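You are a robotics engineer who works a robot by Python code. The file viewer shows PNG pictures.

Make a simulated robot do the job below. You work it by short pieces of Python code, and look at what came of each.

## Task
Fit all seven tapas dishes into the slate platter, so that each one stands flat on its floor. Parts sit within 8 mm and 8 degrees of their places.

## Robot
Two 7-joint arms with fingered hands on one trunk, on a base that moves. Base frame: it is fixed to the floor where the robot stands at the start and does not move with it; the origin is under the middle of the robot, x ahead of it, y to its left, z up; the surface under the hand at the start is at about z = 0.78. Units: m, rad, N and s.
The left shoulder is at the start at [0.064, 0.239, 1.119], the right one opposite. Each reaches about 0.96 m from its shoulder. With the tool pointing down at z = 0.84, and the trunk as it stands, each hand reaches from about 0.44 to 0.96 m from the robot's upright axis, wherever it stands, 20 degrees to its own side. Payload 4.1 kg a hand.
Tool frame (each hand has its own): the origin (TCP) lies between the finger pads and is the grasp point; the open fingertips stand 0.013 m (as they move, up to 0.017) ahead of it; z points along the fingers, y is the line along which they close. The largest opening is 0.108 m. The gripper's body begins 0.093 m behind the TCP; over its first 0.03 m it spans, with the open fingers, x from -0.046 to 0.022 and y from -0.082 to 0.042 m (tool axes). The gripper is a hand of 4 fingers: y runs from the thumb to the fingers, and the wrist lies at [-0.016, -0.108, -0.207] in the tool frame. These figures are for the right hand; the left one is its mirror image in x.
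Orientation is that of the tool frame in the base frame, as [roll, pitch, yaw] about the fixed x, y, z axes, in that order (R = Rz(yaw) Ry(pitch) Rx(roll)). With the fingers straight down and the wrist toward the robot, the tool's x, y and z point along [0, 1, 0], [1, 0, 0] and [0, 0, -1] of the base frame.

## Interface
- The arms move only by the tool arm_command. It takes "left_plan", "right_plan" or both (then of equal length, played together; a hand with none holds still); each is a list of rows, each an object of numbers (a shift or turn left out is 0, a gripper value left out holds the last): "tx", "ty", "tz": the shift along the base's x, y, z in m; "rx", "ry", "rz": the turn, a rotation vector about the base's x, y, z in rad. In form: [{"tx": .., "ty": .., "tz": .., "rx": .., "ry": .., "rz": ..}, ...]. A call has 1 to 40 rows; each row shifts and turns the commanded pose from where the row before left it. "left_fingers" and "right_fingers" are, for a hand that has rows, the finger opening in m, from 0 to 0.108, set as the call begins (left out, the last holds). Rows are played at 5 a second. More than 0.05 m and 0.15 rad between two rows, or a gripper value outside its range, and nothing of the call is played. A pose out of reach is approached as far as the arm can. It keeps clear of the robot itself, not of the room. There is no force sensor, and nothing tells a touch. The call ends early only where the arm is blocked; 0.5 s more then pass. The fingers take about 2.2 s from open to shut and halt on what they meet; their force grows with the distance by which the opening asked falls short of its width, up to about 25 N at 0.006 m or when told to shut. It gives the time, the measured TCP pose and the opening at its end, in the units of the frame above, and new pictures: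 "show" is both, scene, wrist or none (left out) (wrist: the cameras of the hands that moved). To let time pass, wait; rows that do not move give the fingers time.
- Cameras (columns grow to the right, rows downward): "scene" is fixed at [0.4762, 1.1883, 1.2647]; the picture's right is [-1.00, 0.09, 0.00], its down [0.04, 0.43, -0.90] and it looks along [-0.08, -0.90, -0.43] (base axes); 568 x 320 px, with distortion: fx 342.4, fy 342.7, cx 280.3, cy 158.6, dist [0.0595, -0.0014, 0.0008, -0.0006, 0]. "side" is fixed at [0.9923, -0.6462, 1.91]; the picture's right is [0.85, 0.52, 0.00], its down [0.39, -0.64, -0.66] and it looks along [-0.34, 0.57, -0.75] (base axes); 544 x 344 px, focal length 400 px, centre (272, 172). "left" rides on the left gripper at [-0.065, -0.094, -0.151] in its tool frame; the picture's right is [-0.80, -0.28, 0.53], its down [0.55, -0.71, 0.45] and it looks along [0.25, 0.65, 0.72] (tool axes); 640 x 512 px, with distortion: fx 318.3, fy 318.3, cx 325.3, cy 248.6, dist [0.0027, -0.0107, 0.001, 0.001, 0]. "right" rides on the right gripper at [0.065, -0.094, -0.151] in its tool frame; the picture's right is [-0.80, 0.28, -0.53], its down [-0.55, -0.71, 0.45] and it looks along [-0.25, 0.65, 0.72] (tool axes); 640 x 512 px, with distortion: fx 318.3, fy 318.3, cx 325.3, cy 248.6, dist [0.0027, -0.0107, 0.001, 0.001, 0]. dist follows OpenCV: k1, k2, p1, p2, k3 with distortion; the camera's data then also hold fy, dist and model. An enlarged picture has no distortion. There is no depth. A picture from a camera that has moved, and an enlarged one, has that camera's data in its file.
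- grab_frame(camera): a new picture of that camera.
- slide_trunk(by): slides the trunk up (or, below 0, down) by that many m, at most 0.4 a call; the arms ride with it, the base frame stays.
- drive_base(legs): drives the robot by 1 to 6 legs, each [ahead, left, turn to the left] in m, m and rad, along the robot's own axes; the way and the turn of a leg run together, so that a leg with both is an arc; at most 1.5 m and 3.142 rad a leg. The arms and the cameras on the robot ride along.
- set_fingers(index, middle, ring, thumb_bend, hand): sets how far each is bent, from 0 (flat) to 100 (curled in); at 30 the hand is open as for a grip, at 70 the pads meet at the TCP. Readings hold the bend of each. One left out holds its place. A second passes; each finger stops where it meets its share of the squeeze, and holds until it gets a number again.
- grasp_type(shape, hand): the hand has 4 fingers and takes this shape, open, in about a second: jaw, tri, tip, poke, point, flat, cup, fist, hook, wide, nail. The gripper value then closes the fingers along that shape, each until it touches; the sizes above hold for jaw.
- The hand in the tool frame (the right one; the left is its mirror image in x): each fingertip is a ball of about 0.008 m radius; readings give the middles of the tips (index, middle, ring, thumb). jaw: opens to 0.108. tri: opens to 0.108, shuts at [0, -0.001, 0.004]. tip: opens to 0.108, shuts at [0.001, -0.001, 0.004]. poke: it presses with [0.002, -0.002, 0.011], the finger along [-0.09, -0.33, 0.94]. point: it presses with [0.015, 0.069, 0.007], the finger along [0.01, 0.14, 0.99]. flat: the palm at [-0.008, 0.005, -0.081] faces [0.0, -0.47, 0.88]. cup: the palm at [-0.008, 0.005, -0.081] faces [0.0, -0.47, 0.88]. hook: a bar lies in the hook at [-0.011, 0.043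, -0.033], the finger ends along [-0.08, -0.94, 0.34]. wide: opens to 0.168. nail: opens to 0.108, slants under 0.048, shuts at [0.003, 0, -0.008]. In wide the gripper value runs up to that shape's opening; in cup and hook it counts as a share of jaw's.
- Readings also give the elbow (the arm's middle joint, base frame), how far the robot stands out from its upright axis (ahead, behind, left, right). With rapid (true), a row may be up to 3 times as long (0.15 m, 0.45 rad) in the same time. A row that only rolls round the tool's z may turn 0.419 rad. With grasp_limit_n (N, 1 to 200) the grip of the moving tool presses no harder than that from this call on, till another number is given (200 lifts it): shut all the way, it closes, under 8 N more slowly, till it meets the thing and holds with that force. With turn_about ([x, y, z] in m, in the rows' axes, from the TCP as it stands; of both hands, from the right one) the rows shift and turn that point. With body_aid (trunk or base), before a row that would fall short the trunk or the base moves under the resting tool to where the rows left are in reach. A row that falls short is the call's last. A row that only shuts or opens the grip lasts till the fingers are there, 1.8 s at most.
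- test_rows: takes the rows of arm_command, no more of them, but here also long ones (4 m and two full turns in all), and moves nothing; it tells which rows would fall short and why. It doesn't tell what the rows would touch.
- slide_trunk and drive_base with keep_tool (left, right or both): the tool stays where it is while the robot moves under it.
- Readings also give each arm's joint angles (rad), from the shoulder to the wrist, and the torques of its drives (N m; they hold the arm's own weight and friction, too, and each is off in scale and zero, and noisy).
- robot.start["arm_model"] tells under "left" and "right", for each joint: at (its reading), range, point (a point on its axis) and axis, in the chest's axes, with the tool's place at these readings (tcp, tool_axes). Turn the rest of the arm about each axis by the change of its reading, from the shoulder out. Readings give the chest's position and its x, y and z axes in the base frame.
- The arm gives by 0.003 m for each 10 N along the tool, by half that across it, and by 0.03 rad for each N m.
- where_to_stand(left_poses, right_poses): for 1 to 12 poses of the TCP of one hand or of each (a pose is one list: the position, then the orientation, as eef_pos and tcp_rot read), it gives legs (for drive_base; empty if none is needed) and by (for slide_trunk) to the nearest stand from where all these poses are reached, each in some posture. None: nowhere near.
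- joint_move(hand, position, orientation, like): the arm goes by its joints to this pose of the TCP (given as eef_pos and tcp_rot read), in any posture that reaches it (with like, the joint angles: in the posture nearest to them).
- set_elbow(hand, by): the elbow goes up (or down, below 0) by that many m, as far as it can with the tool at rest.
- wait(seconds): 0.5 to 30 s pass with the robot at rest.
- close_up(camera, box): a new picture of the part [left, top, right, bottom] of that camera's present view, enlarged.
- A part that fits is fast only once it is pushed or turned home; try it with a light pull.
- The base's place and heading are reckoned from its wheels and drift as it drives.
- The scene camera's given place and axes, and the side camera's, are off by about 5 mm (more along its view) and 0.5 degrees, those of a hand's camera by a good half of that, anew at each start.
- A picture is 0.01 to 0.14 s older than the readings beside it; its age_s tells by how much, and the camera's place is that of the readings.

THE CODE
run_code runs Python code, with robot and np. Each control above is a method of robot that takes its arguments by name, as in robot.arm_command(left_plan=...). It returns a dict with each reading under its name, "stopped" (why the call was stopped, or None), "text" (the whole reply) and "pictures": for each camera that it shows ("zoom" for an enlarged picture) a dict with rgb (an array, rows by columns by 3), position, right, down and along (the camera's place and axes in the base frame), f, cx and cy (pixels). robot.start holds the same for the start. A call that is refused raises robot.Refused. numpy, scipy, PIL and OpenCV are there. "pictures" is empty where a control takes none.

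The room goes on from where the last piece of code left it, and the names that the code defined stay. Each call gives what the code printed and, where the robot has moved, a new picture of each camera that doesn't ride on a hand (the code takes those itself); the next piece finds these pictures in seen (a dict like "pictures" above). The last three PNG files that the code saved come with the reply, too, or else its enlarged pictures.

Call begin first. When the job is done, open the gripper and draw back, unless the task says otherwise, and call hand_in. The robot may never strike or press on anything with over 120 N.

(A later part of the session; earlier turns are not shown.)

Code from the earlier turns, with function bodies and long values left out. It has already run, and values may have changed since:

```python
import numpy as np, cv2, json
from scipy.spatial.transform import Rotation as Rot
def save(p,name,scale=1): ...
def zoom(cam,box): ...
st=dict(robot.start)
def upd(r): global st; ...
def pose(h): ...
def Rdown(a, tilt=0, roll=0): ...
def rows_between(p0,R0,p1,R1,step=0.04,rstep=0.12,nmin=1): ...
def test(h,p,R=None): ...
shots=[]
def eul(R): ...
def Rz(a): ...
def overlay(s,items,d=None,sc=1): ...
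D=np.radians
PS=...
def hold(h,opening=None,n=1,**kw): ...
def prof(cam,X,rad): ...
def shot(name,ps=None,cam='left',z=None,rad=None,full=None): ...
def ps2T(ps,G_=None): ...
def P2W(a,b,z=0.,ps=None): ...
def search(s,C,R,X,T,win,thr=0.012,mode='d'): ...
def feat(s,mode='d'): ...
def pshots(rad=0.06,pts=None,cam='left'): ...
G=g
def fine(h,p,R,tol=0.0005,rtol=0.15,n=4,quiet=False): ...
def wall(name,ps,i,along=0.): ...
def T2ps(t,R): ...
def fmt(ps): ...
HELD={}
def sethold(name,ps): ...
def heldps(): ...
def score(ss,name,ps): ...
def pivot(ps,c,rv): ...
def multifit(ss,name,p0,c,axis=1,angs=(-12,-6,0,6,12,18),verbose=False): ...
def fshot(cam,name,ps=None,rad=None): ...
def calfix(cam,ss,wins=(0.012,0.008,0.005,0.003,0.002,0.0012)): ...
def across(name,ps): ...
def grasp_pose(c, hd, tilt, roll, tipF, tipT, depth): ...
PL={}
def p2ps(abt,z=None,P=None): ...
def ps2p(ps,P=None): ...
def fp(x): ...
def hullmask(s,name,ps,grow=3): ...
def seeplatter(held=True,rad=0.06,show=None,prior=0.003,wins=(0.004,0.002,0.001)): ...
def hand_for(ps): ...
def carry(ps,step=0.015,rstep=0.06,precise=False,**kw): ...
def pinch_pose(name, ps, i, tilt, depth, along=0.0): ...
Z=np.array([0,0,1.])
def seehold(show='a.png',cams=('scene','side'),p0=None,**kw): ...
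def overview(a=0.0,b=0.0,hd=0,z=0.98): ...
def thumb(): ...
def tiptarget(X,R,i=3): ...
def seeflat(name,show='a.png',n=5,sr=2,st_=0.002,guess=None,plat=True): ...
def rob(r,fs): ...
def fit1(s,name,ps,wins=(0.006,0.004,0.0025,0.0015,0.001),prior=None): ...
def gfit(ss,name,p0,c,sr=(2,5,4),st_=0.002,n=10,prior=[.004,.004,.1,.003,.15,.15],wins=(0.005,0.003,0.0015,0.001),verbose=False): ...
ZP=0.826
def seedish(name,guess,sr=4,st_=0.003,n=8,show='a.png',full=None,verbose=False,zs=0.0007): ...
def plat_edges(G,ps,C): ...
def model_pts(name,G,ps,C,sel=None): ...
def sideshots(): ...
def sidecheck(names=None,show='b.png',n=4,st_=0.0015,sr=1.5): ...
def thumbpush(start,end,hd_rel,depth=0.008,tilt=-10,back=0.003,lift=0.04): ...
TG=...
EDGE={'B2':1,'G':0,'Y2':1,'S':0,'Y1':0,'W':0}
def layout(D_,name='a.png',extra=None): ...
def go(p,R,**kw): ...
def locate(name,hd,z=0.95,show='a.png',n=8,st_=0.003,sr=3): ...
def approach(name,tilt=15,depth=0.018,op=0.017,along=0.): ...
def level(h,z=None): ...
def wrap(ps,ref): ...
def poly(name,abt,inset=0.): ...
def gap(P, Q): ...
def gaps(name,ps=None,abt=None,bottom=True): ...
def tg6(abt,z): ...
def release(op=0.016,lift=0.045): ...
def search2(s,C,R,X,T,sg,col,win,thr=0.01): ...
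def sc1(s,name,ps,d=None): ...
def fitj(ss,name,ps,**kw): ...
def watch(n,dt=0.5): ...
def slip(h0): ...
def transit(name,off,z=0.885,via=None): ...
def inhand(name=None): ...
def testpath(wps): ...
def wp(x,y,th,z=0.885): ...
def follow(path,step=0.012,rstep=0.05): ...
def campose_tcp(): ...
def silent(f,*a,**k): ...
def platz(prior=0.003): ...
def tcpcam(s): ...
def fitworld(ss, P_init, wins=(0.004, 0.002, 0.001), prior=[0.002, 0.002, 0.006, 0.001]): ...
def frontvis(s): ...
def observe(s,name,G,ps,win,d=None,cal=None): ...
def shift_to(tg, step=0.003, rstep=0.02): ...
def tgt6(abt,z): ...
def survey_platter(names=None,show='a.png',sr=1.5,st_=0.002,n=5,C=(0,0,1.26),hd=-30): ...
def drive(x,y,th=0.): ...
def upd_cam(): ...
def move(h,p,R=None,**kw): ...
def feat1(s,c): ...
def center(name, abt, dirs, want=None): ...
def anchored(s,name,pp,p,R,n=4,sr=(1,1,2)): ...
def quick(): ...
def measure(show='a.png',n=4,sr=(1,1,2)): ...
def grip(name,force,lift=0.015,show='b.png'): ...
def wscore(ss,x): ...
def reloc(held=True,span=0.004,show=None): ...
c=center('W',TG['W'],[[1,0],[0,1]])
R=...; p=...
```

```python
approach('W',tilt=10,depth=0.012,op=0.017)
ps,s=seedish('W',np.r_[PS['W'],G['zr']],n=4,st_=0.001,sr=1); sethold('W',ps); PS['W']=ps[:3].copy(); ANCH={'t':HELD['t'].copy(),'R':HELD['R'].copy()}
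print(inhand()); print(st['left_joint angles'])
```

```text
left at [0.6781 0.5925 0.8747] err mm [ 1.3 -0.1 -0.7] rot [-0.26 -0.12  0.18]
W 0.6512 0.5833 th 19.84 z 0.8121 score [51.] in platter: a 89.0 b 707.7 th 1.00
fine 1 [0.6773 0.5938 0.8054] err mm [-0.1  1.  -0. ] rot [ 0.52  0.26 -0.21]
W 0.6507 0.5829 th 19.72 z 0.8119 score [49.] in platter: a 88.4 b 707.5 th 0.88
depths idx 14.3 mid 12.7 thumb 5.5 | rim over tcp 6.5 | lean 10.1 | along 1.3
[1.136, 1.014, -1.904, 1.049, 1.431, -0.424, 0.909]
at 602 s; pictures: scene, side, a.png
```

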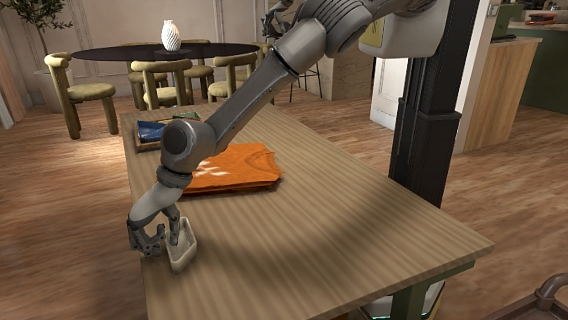

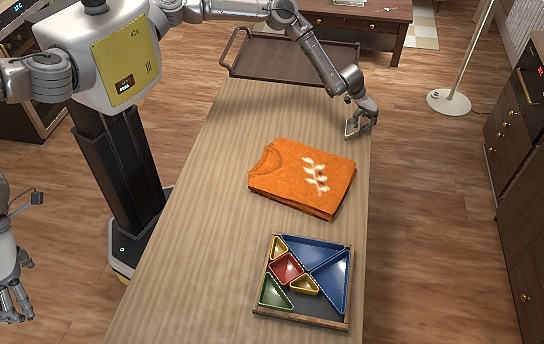

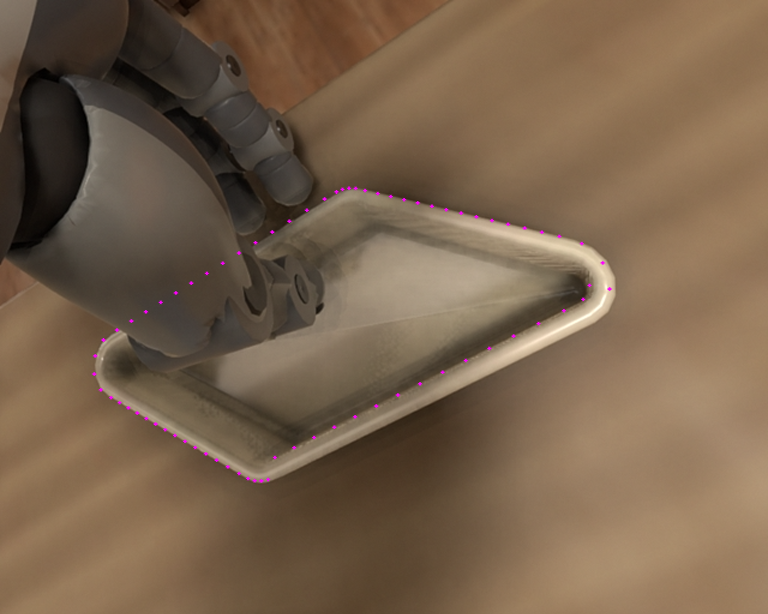

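```python
grip('W',14,lift=0.010)
```

```text
0.0022 [[-0.0099, 0.0054, 0.0052], [0.0087, 0.005, 0.0037], [0.0269, -0.0037, -0.0702], [-0.0011, -0.0115, 0.0021]]
0.6515 0.5805 th 20.25 z 0.8224 tilt -0.48 -3.03 60 depths idx 11.8 mid 11.3 thumb 7.7 | rim over tcp 7.1 | lean 13.1 | along 2.6
0.6516 0.5804 th 20.28 z 0.8225 tilt -0.02 -2.70 61 slip [0.2 0.6] depths idx 13.0 mid 11.3 thumb 7.7 | rim over tcp 7.1 | lean 12.8 | along 2.7
at 613 s; pictures: scene, side, b.png
```

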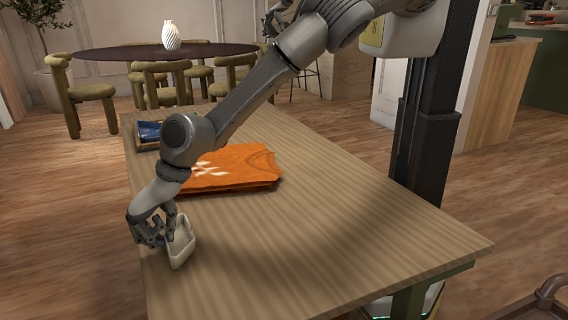

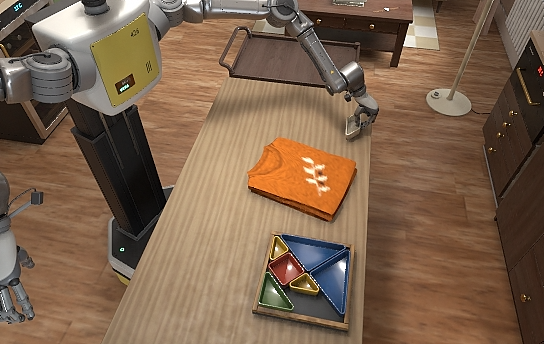

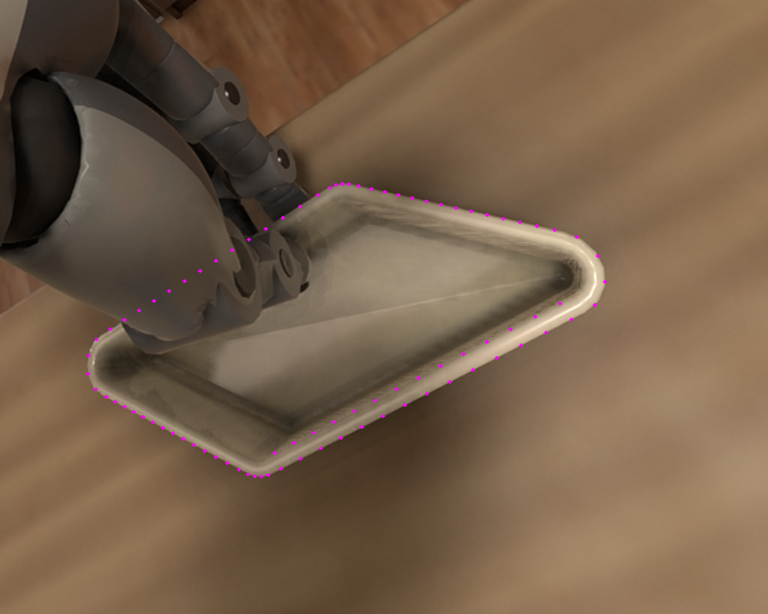

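```python
h0=dict(HELD)
rows=[dict(tx=-0.02),dict(tx=-0.02),dict(tx=0.),dict(ty=0.02),dict(ty=-0.02),dict(tx=0.),dict(tz=0.01),dict(tz=-0.01),dict(tx=0.)]
upd(robot.arm_command(left_plan=rows)); ps,sc_=quick(); print(fmt(ps),round(sc_),'slip',np.round(slip(h0),1),inhand())
for i in range(3):
    upd(robot.wait(seconds=6)); ps,sc_=quick(); print(fmt(ps),round(sc_),'slip',np.round(slip(h0),1),inhand())
save(overlay(shots[-1],[('W',ps)],sc=1.2),'a.png')
```

```text
0.6110 0.5799 th 20.19 z 0.8225 tilt -0.12 -2.89 63 slip [0.1 0.3] depths idx 13.1 mid 11.3 thumb 7.7 | rim over tcp 7.1 | lean 13.0 | along 2.6
0.6096 0.5804 th 21.08 z 0.8231 tilt 0.44 -2.88 64 slip [0.6 1. ] depths idx 12.8 mid 10.0 thumb 6.7 | rim over tcp 7.6 | lean 12.9 | along 2.6
0.6101 0.5800 th 22.02 z 0.8229 tilt 1.03 -2.84 65 slip [1.1 2.1] depths idx 13.9 mid 10.3 thumb 6.6 | rim over tcp 7.4 | lean 12.9 | along 2.7
0.6097 0.5802 th 21.48 z 0.8233 tilt 0.05 -2.48 66 slip [1.  1.3] depths idx 12.0 mid 10.3 thumb 6.8 | rim over tcp 7.6 | lean 12.5 | along 2.8
at 633 s; pictures: scene, side, a.png
```

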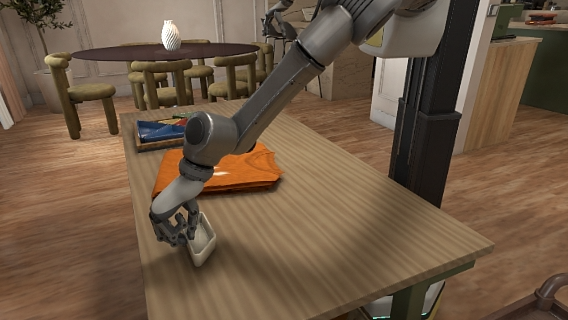

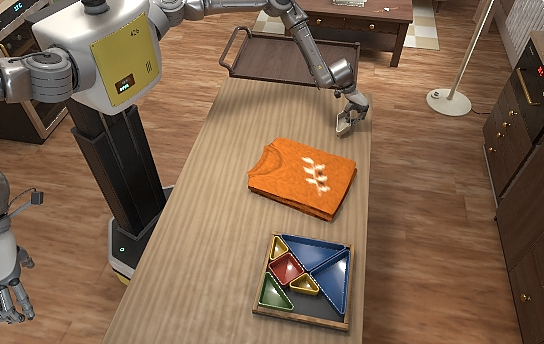

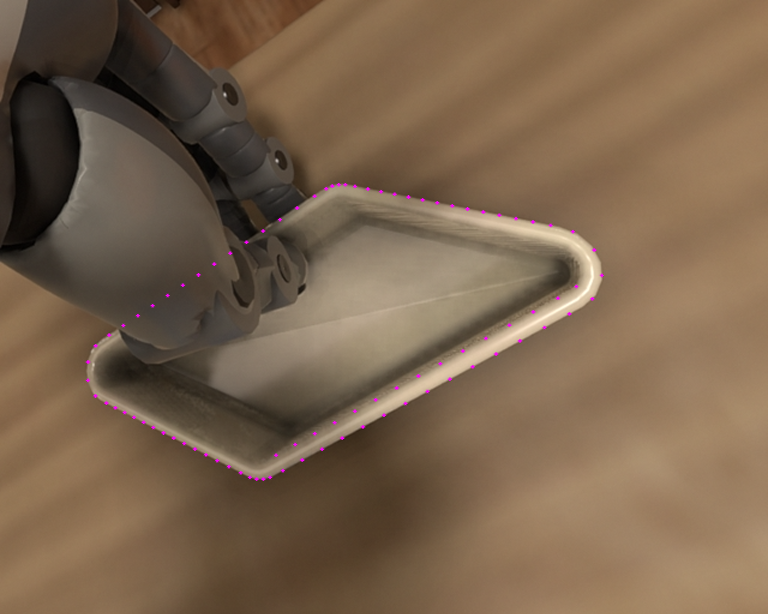

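```python
h=heldps(); off=np.array([-0.032-0.104,0.037+0.327])
tgt=tgt6(c,0.885); print(fmt(tgt))
t_eq=tgt.copy(); t_eq[:2]+=off; t_lo=t_eq.copy(); t_lo[3]=0.826
path=[level(h,0.885),wp(0.62,0.46,-10),wp(0.63,0.38,-40)]
print(testpath([hand_for(q) for q in path+[t_eq,t_lo]]))
follow(path)
print(inhand())
```

```text
0.8510 -0.1897 th -71.16 z 0.8850 tilt 0.00 0.00
every row is in reach
left at [0.6368 0.5924 0.8781] err mm [ 1.4 -0.8  0.7] rot [-0.15 -0.04 -0.03]
   0.6116 0.5788 th 23.27 z 0.8855 tilt 2.22 0.56 50 slip [0.8 3. ] [1.281, 1.232, -1.96, 1.381, 1.349, -0.513, 1.019]
left at [0.6486 0.4569 0.8783] err mm [ 0.  -0.4  0.5] rot [-0.01 -0.31 -0.06]
   0.6202 0.4599 th -10.44 z 0.8850 tilt -0.87 0.48 49 slip [0.5 1.3] [1.332, 1.154, -1.923, 1.513, 1.477, -0.426, 0.513]
left at [0.6544 0.3639 0.8777] err mm [ 1.1  0.5 -0.8] rot [-0.13  0.44  0.4 ]
   0.6307 0.3809 th -40.26 z 0.8847 tilt -1.71 -1.26 62 slip [0.7 2.1] [1.309, 1.037, -1.768, 1.487, 1.747, -0.538, -0.141]
depths idx 12.6 mid 10.6 thumb 6.8 | rim over tcp 7.6 | lean 12.7 | along 2.6
at 641 s; pictures: scene, side, 1585_zoom.png, 1592_zoom.png, 1599_zoom.png
```

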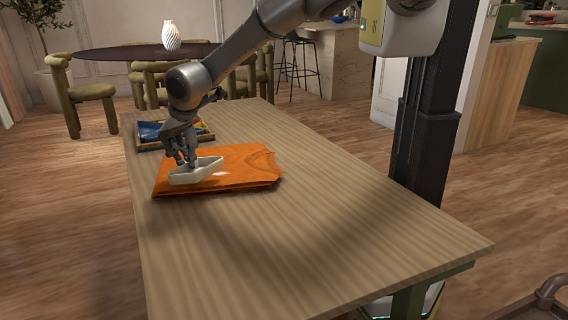

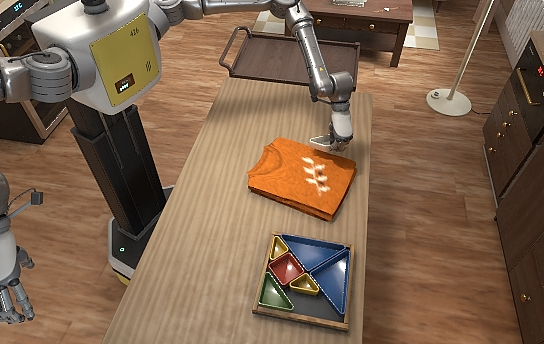

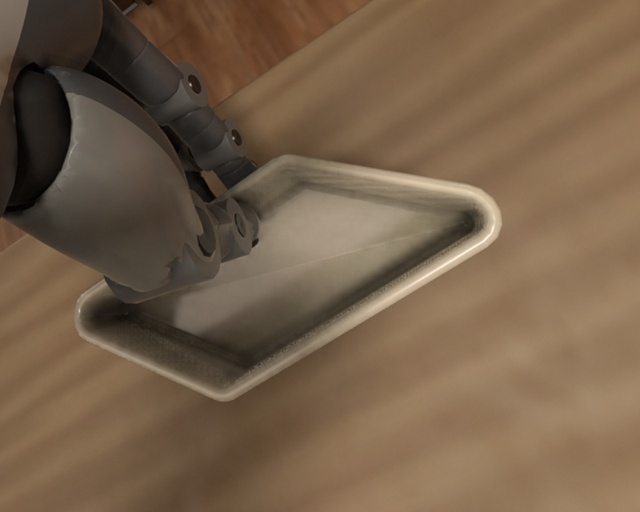

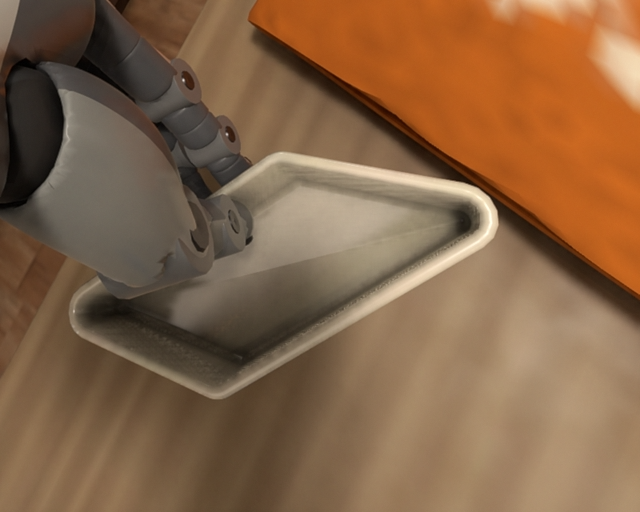

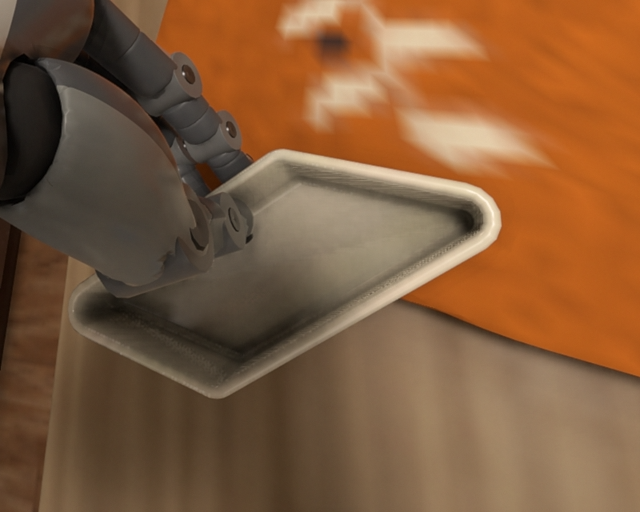

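```python
h0=dict(HELD)
drive(0.10,-0.33)
ps,sc_=quick(); print(fmt(ps),round(sc_),'slip',np.round(slip(h0),1),inhand())
save(overlay(shots[-1],[('W',ps)],sc=1.2),'a.png')
tgt=tgt6(c,0.885)
print(testpath([hand_for(q) for q in [wp(0.80,-0.08,-60),tgt,tgt6(c,0.826)]]))
```

```text
base [0.0954, -0.3332, -0.002] tcp [0.7878, -0.0124, 0.8762] [1.312, 1.035, -1.775, 1.489, 1.735, -0.536, -0.131]
0.7648 0.0055 th -40.70 z 0.8843 tilt -1.65 -1.47 64 slip [0.1 0.5] depths idx 12.8 mid 10.8 thumb 6.9 | rim over tcp 7.8 | lean 13.1 | along 2.5
every row is in reach
at 644 s; pictures: scene, side, a.png
```

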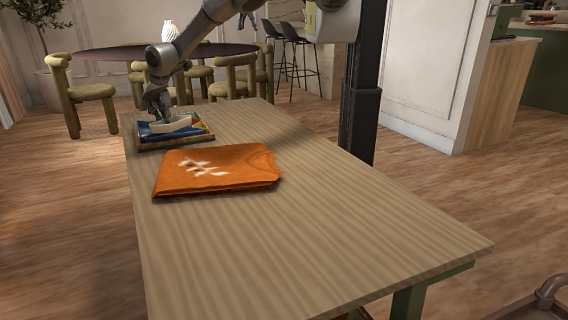

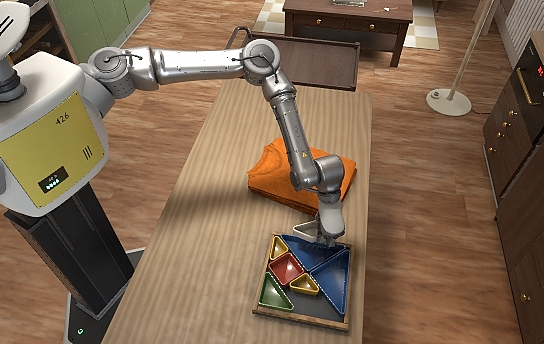

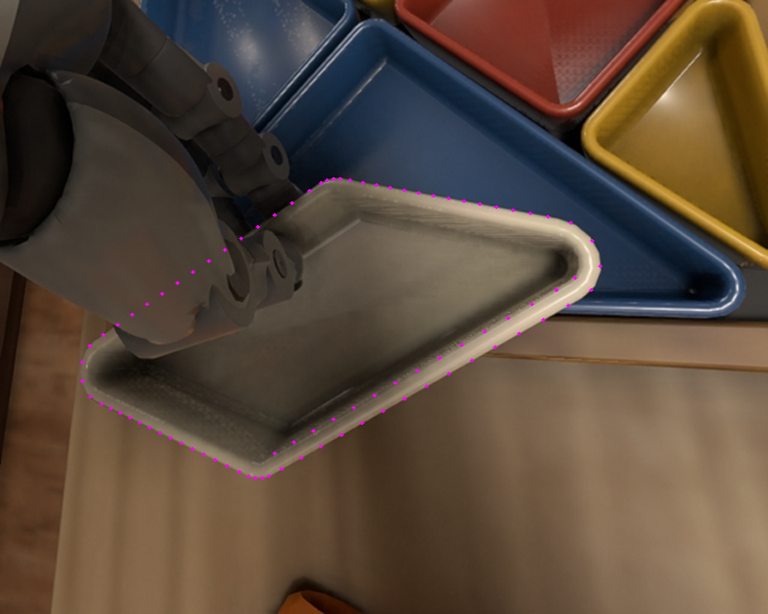

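```python
follow([wp(0.81,-0.09,-58),tgt6(c,0.880)])
reloc(held=True)
ps=measure(); print(inhand())
```

```text
left at [ 0.8263 -0.1138  0.874 ] err mm [-1.  -0.7 -3.2] rot [0.13 0.19 0.07]
   0.8089 -0.0907 th -57.97 z 0.8815 tilt 0.42 0.74 50 slip [0.4 0.7] [1.333, 0.799, -1.662, 1.295, 1.827, -0.714, -0.426]
left at [ 0.8626 -0.2145  0.8744] err mm [-0.   1.7  1.5] rot [-0.01 -0.44 -0.2 ]
   0.8507 -0.1880 th -71.39 z 0.8816 tilt 0.69 -0.16 56 slip [0.3 0.3] [1.34, 0.511, -1.515, 0.939, 1.92, -0.904, -0.759]
[(93, array([-3.4, -2.4, -1.2]), np.float64(-0.08)), (92, array([-3.4, -2.3, -1.1]), np.float64(-0.07)), (89, array([-3.4, -2.2, -1. ]), np.float64(-0.04)), (51, array([ 1.6,  0.1, -0. ]), np.float64(0.14))]
measured a 32.6 b -85.7 th -90.16 z 0.8824 tilt 0.7 -0.2 score 54 slip [0. 0.] tcp z 0.8751 | world shift [ 0.1  0.2 -0.8] 0.02 {'P': 49, 'B1': 17, 'B2': 3, 'G': 59, 'Y2': 0, 'S': 35, 'Y1': 78}
  gaps mm {'far': 15.1, 'right': 6.3, 'B1': -0.9, 'G': 12.2, 'Y1': 1.2} bottom over slate 55.5..57.4
depths idx 12.3 mid 10.4 thumb 6.6 | rim over tcp 7.3 | lean 12.5 | along 2.8
at 650 s; pictures: scene, side, a.png
```

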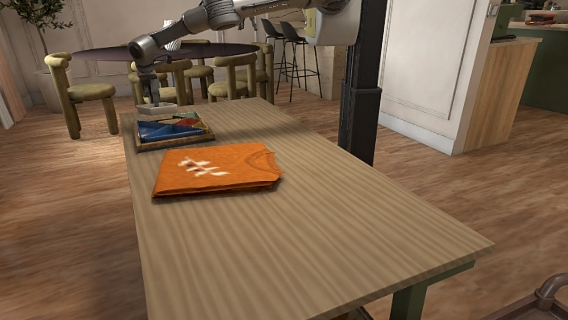

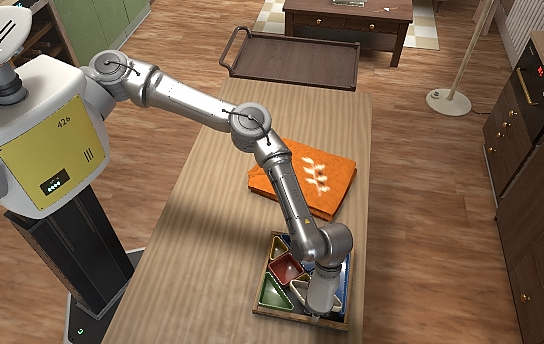

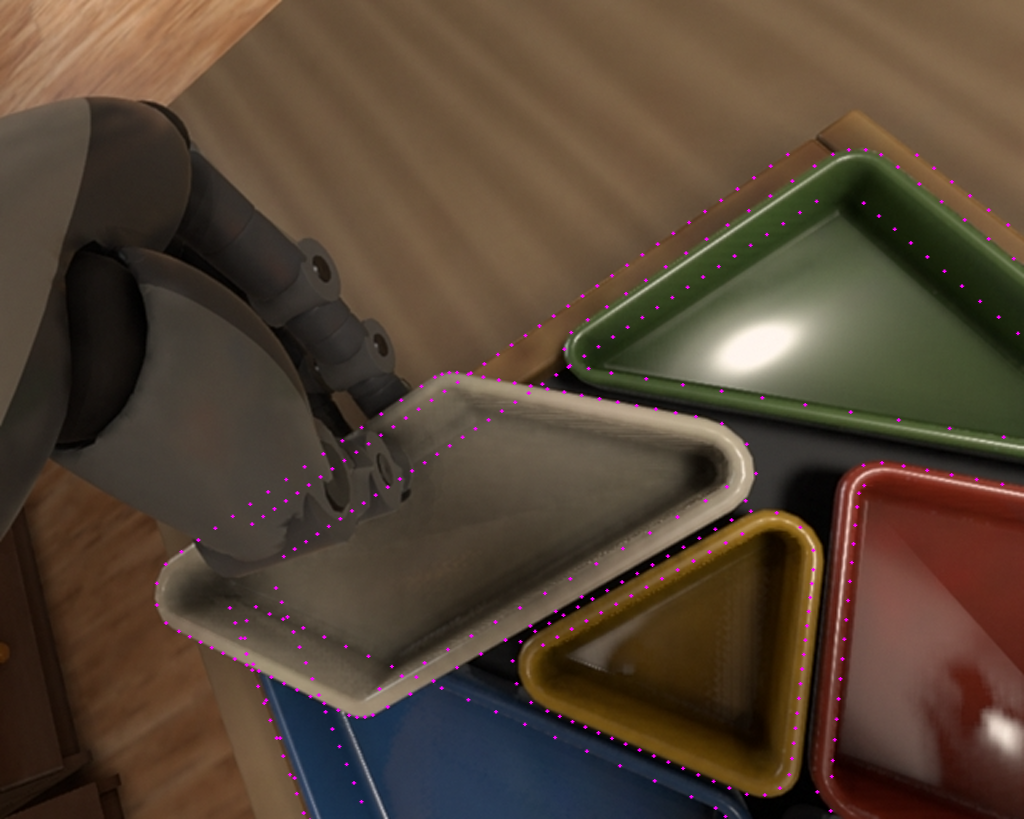

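```python
cW=np.array([0.0278,-0.0886,-90.])
gaps('W',abt=cW)
shift_to(tgt6(cW,0.864)); ps=measure()
```

```text
gaps mm {'right': 3.7, 'B1': 4.7, 'G': 6.3, 'S': 18.7, 'Y1': 4.1} 
measured a 28.0 b -88.0 th -91.01 z 0.8641 tilt -1.7 -0.5 score 61 slip [0.6 1.7] tcp z 0.8569 | world shift [ 1.   0.7 -1.1] -0.06 {'P': 46, 'B1': 14, 'B2': 0, 'G': 59, 'Y2': 0, 'S': 31, 'Y1': 42}
  gaps mm {'right': 2.9, 'B1': 5.2, 'G': 6.6, 'S': 17.4, 'Y1': 2.9} bottom over slate 36.2..40.2
at 652 s; pictures: scene, side, a.png
```

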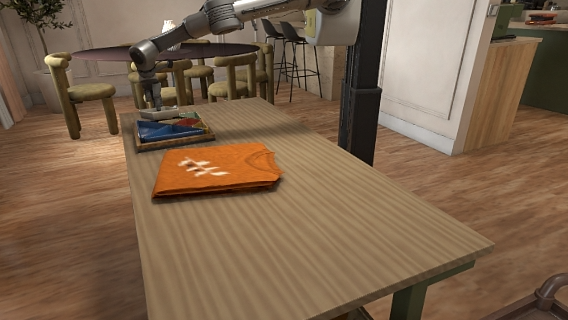

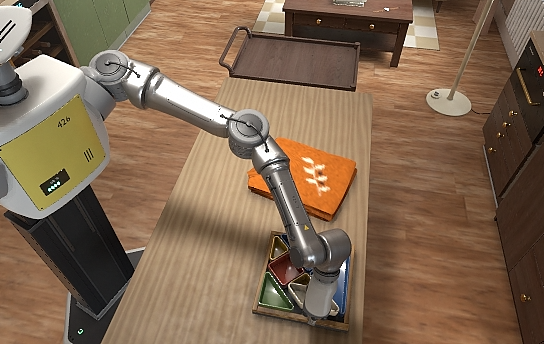

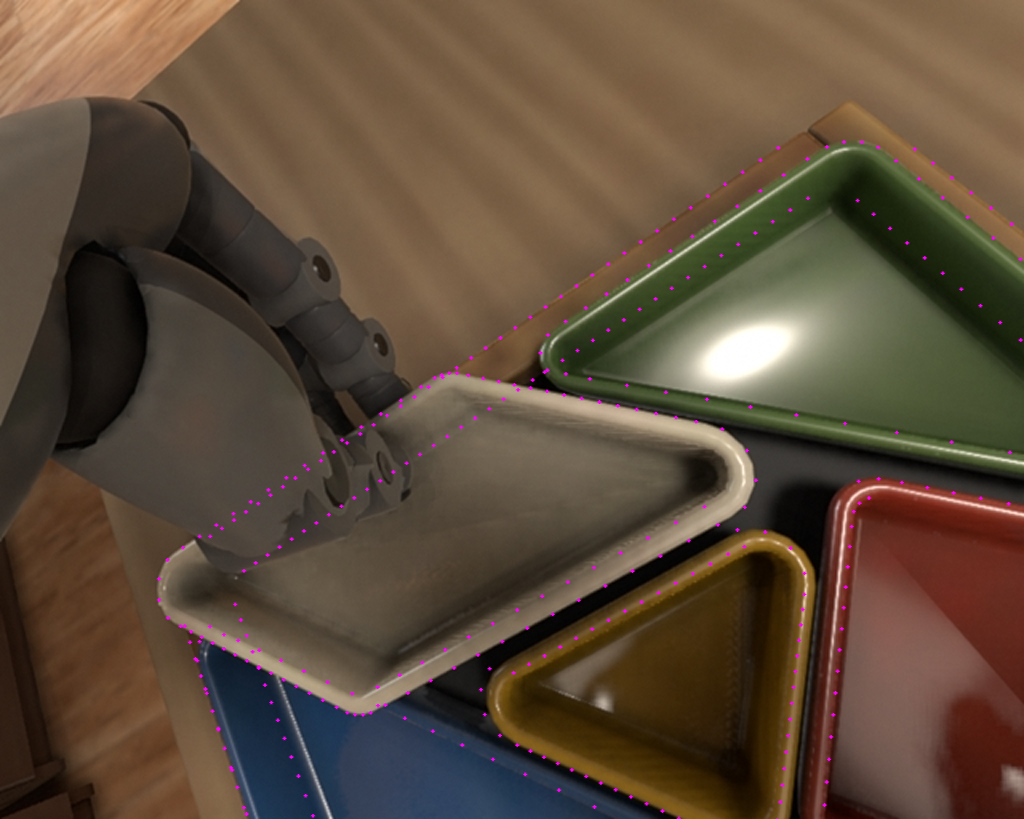

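```python
shift_to(tgt6([0.0280,-0.0888,-90.3],0.847)); ps=measure(); print(inhand())
```

```text
measured a 26.9 b -89.2 th -89.87 z 0.8477 tilt 0.1 0.4 score 62 slip [0.5 0.6] tcp z 0.8400 | world shift [0.6 0.6 0.2] -0.04 {'P': 51, 'B1': 16, 'B2': 0, 'G': 55, 'Y2': 0, 'S': 21, 'Y1': 43}
  gaps mm {'right': 3.2, 'B1': 5.6, 'G': 5.3, 'S': 18.5, 'Y1': 4.5} bottom over slate 21.6..22.1
depths idx 12.7 mid 11.3 thumb 7.1 | rim over tcp 7.6 | lean 12.9 | along 3.0
at 654 s; pictures: scene, side, a.png
```

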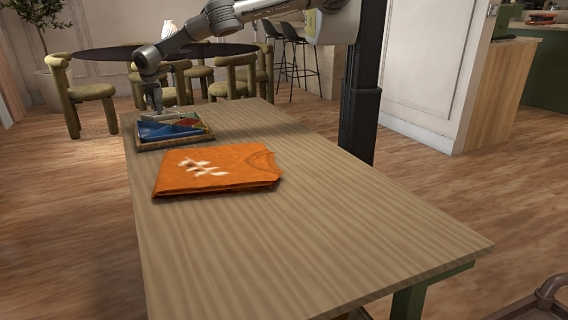

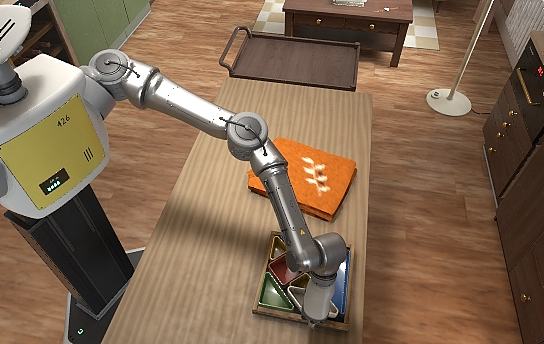

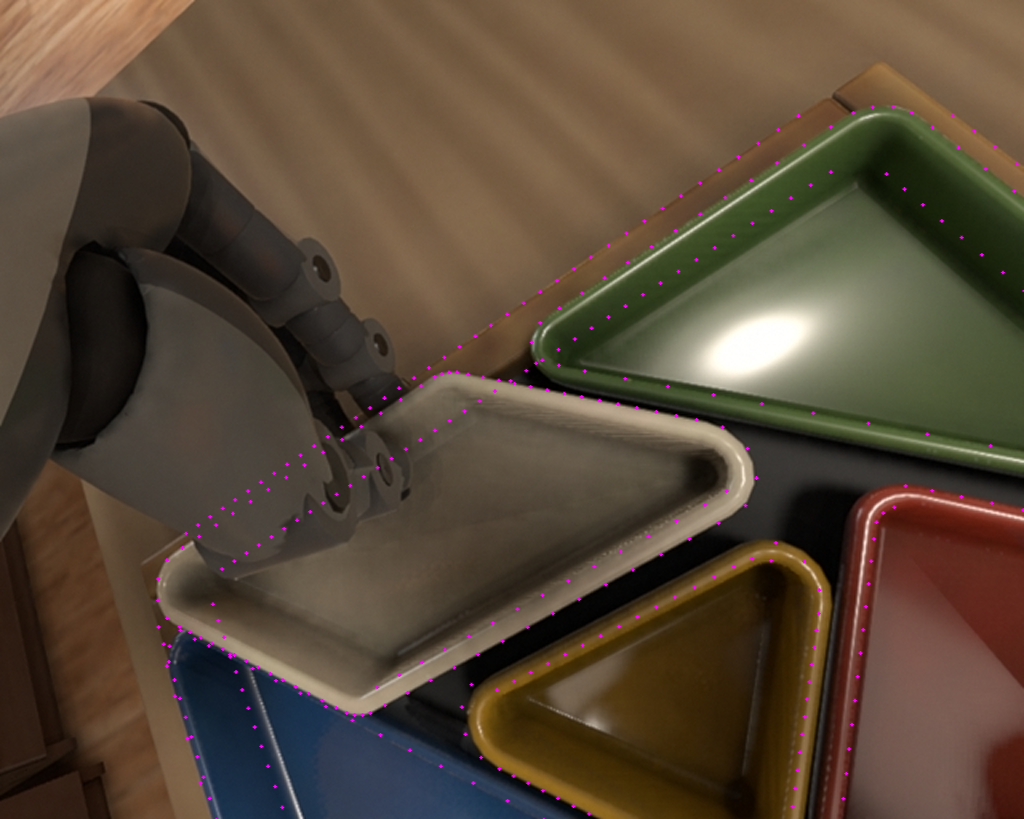

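```python
shift_to(tgt6([0.0282,-0.0888,-90.],0.833),step=0.0025); ps=measure(); print(inhand()); print(st['left_fingertips'], st['left_opening'])
z=zoom('side',[250,240,370,344]); 
from PIL import Image
Image.fromarray(z['rgb']).save('b.png')
```

```text
measured a 30.9 b -90.3 th -90.10 z 0.8315 tilt 0.6 -0.4 score 63 slip [0.3 0.5] tcp z 0.8239 | world shift [-1.5 -0.5  1.2] 0.06 {'P': 50, 'B1': 25, 'B2': 0, 'G': 43, 'Y2': 0, 'S': 0, 'Y1': 49}
  gaps mm {'far': 16.8, 'right': 1.6, 'B1': 3.7, 'G': 7.5, 'Y1': 6.0} bottom over slate 4.7..6.5
depths idx 13.0 mid 10.9 thumb 7.4 | rim over tcp 7.9 | lean 13.3 | along 2.8
[[-0.0094, 0.0053, 0.0039], [0.0095, 0.005, 0.002], [0.0269, -0.0037, -0.0702], [-0.0001, -0.0107, 0.002]] 0.003
at 655 s; pictures: scene, side, a.png, b.png
```

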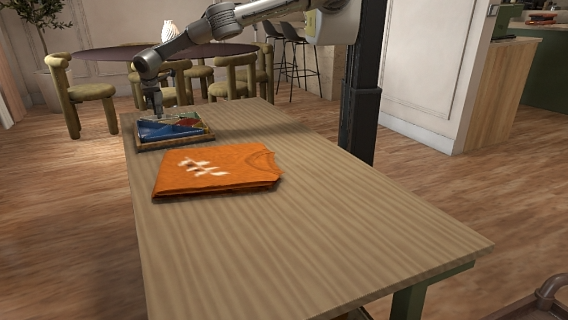

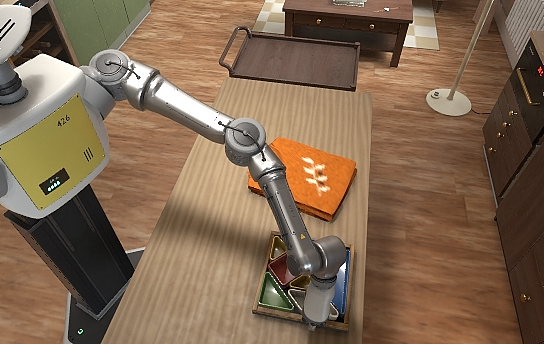

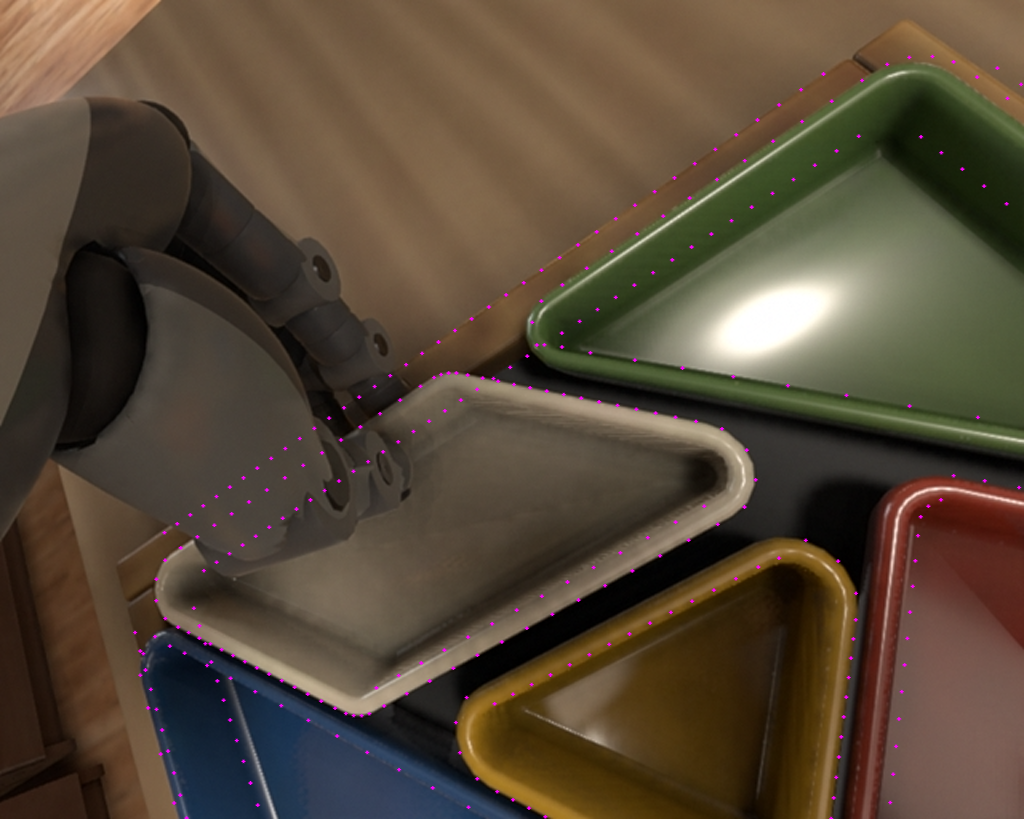

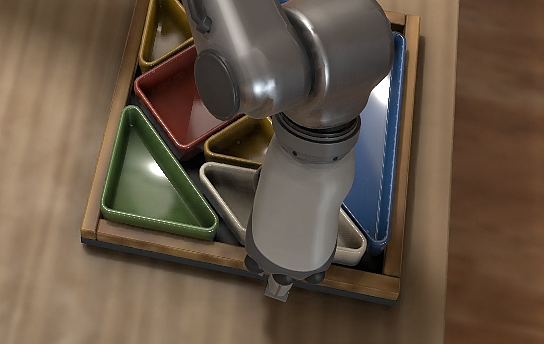

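```python
upd_cam(); p,R=pose('left'); f=p+np.array(st['left_fingertips'])[:2].mean(0)@R.T
a_dir=Rz(PS['P'][2])@[1,0,0]; b_dir=Rz(PS['P'][2])@[0,1,0]
Q=Rot.from_rotvec(-a_dir*D(3.5)).as_matrix()   # the +b (inner) side goes down
print('inner side dz',(Q@(b_dir*0.06))[2])
p1=f+Q@(p-f)-Z*0.0012+b_dir*0.001
upd(robot.arm_command(left_plan=rows_between(p,np.eye(3),p1,Q,0.001,0.015)))
ps=measure(); print(inhand()); print(st['left_fingertips'], st['left_opening'])
```

```text
inner side dz -0.0036629123720914123
measured a 30.5 b -88.2 th -90.22 z 0.8289 tilt 1.0 -4.2 score 64 slip [0.3 0.6] tcp z 0.8234 | world shift [-2.2  0.6  1.3] 0.14 {'P': 50, 'B1': 24, 'B2': 0, 'G': 42, 'Y2': 0, 'S': 0, 'Y1': 53}
  gaps mm {'far': 17.1, 'right': 1.6, 'B1': 3.9, 'G': 7.4, 'Y1': 6.0} bottom over slate -0.2..6.3
depths idx 13.9 mid 10.8 thumb 8.7 | rim over tcp 7.7 | lean 13.3 | along 2.7
[[-0.0102, 0.0053, 0.0051], [0.0095, 0.005, 0.002], [0.0269, -0.0037, -0.0702], [-0.0009, -0.0109, 0.0036]] 0.0026
at 657 s; pictures: scene, side, a.png
```

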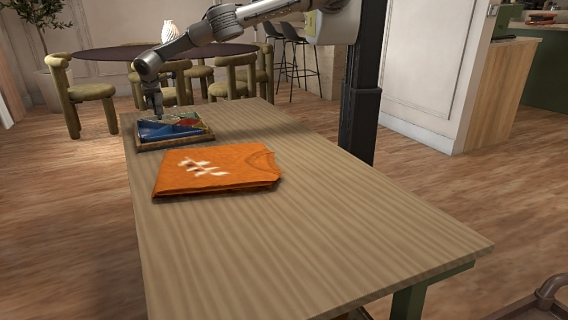

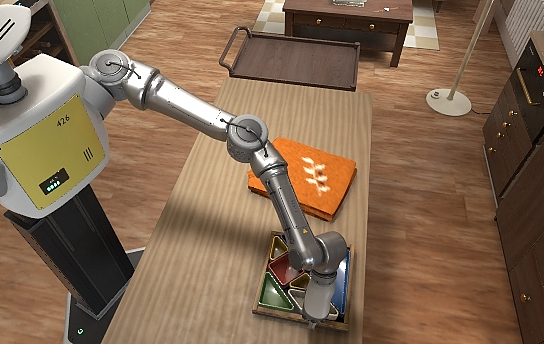

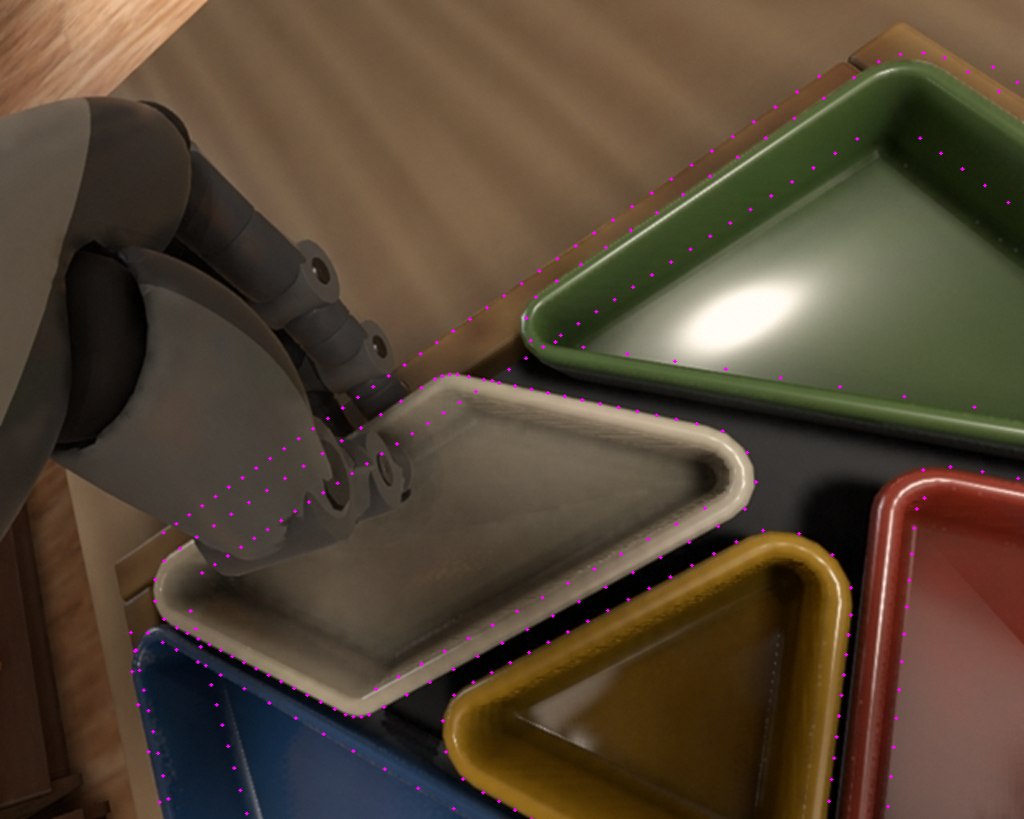

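```python
hold('left',0.0,4,grasp_limit_n=3); print(st['left_opening'],st['left_fingertips'])
hold('left',0.0,4,grasp_limit_n=1); print(st['left_opening'],st['left_fingertips'])
upd(robot.arm_command(left_plan=[dict(tz=0.0007),dict(tz=0.0007),dict(tz=0.)],left_fingers=0.012)); print(st['left_opening'],st['left_fingertips'])
upd_cam()
ps,s=seedish('W',p2ps([0.030,-0.0895,-90.]),sr=1.5,st_=0.0015,n=5,zs=0.003)
```

```text
0.0011 [[-0.008, 0.0049, 0.0054], [0.0098, 0.0059, 0.0043], [0.0277, -0.0061, -0.0677], [0.0004, -0.0126, 0.003]]
0.0026 [[-0.008, 0.0049, 0.0054], [0.0103, 0.0063, 0.0028], [0.0267, -0.0074, -0.0624], [0.0004, -0.0126, 0.003]]
0.0094 [[-0.0084, 0.0107, 0.0046], [0.0102, 0.0111, 0.0042], [0.0267, -0.0074, -0.0624], [0.0007, -0.0161, 0.0039]]
W 0.8511 -0.1904 th -75.27 z 0.8265 score [50.] in platter: a 32.5 b -87.9 th -94.03
at 661 s; pictures: scene, side, a.png
```

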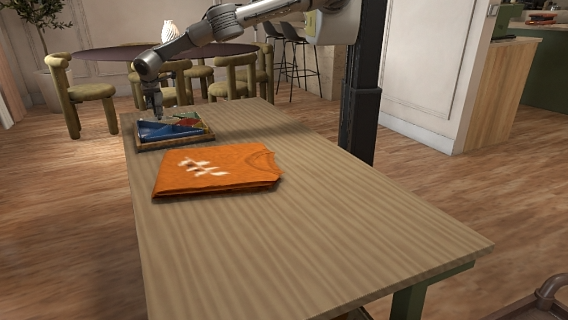

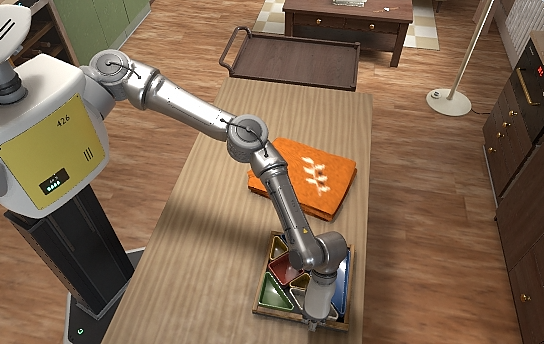

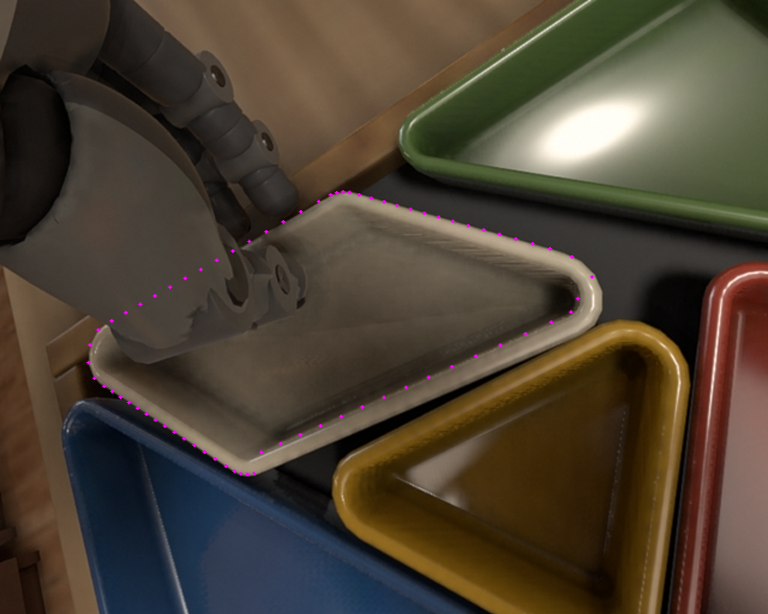

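```python
PL['W']=ps2p(ps)
hold('left',0.015,1)
p,R=pose('left'); move('left',p+Z*0.04,R,step=0.005,quiet=True); move('left',p+Z*0.11,R,step=0.02)
s=survey_platter()
```

```text
left at [ 0.8608 -0.2168  0.9346] err mm [ 2.3  0.8 -1.1] rot [ 0.   -0.06 -0.  ]
platter 0.7943 -0.1183 th 18.67 change mm [ 2.2 -0.6] 167 0.1 7
B1 0.8741 -0.0925 th 18.66 z 0.8257 score [46.] in platter: a 83.8 b -1.2 th -0.01
B2 0.7717 -0.0415 th 108.22 z 0.8270 score [56.] in platter: a 3.2 b 80.0 th 89.54
G 0.7424 -0.2238 th 63.59 z 0.8262 score [43.] in platter: a -83.0 b -83.3 th 44.92
Y2 0.6786 -0.0891 th -159.85 z 0.8264 score [46.] in platter: a -100.3 b 64.7 th -178.53
S 0.7351 -0.1360 th -26.23 z 0.8278 score [81.] in platter: a -61.8 b 2.2 th -44.91
Y1 0.8049 -0.1519 th -72.15 z 0.8266 score [54.] in platter: a -0.8 b -35.3 th -90.82
W 0.8525 -0.1910 th -75.29 z 0.8268 score [68.] in platter: a 31.8 b -87.5 th -93.96
B1 off its place: mm [ 3.2 -1.2] deg -0.01  gaps mm {'far': -1.6, 'left': 19.2, 'right': 16.9, 'B2': 3.1, 'S': 17.7, 'Y1': 1.5, 'W': 1.7} 
B2 off its place: mm [ 3.2 -0.7] deg -0.46  gaps mm {'far': 14.6, 'left': 1.6, 'B1': 3.1, 'Y2': 1.6, 'S': 4.1, 'Y1': 7.4} 
G off its place: mm [-2.3 -2.7] deg -0.08  gaps mm {'near': -0.8, 'right': -1.1, 'S': 7.1, 'W': 12.0} 
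Y2 off its place: mm [0.5 4.2] deg 1.47  gaps mm {'near': 1.1, 'left': 13.6, 'B2': 1.6, 'S': 2.5} 
S off its place: mm [-1.4  2.2] deg 0.09  gaps mm {'near': 5.2, 'B1': 17.7, 'B2': 4.1, 'G': 7.1, 'Y2': 2.5, 'Y1': 1.0, 'W': 18.5} 
Y1 off its place: mm [-0.8  5. ] deg -0.82  gaps mm {'B1': 1.5, 'B2': 7.4, 'S': 1.0, 'W': 1.0} 
W off its place: mm [1.6 3.2] deg -3.96  gaps mm {'far': 17.7, 'right': 0.7, 'B1': 1.7, 'G': 12.0, 'S': 18.5, 'Y1': 1.0}
at 668 s; pictures: scene, side, a.png
```

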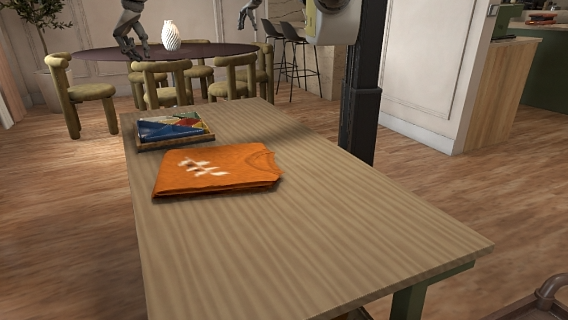

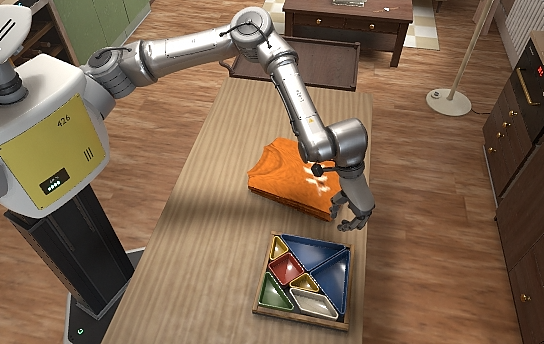

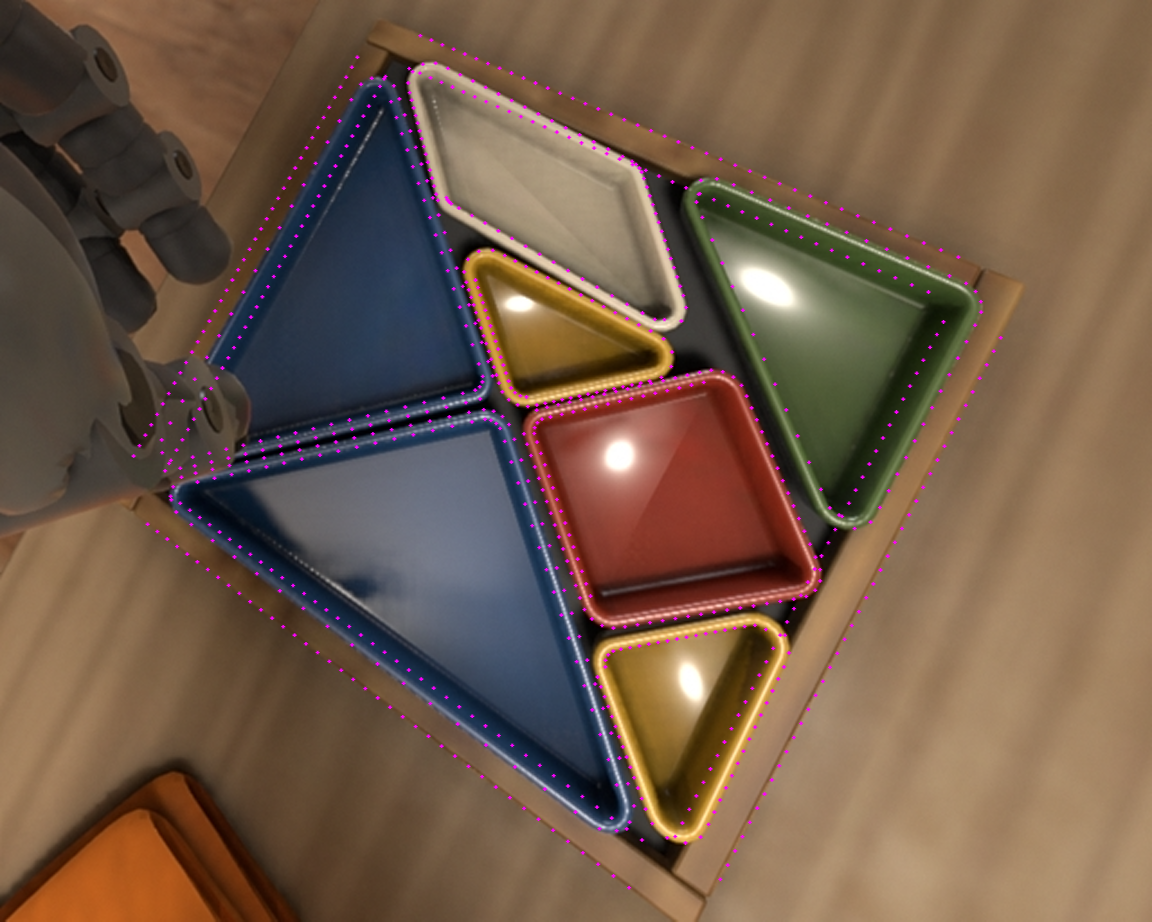

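```python
hold('left',0.09,3,grasp_limit_n=25); print(st['left_opening'],st['left_fingertips'])
R=Rdown(np.degrees(PS['P'][2])-90,-14); T=np.array(st['left_fingertips'])
p0=tiptarget(P2W(0.014,-0.096,ZP-0.008),R); print(p0, test('left',p0,R)[:400])
print((p0+T@R.T).round(4))
```

```text
0.094 [[-0.0083, 0.0524, 0.0047], [0.0096, 0.0529, 0.0045], [0.0267, -0.0087, -0.0601], [0.0064, -0.0528, 0.0029]]
[ 0.84844245 -0.25465028  0.83358733] every row is in reach
left fingertips at the last pose, as now bent (base frame): [[0.856, -0.305, 0.841], [0.873, -0.3, 0.842], [0.867, -0.223, 0.889], [0.838, -0.203, 0.817]]
[[ 0.8572 -0.3066  0.8417]
 [ 0.8743 -0.3012  0.842 ]
 [ 0.8664 -0.2243  0.8898]
 [ 0.8383 -0.2047  0.818 ]]
at 670 s; pictures: scene, side
```

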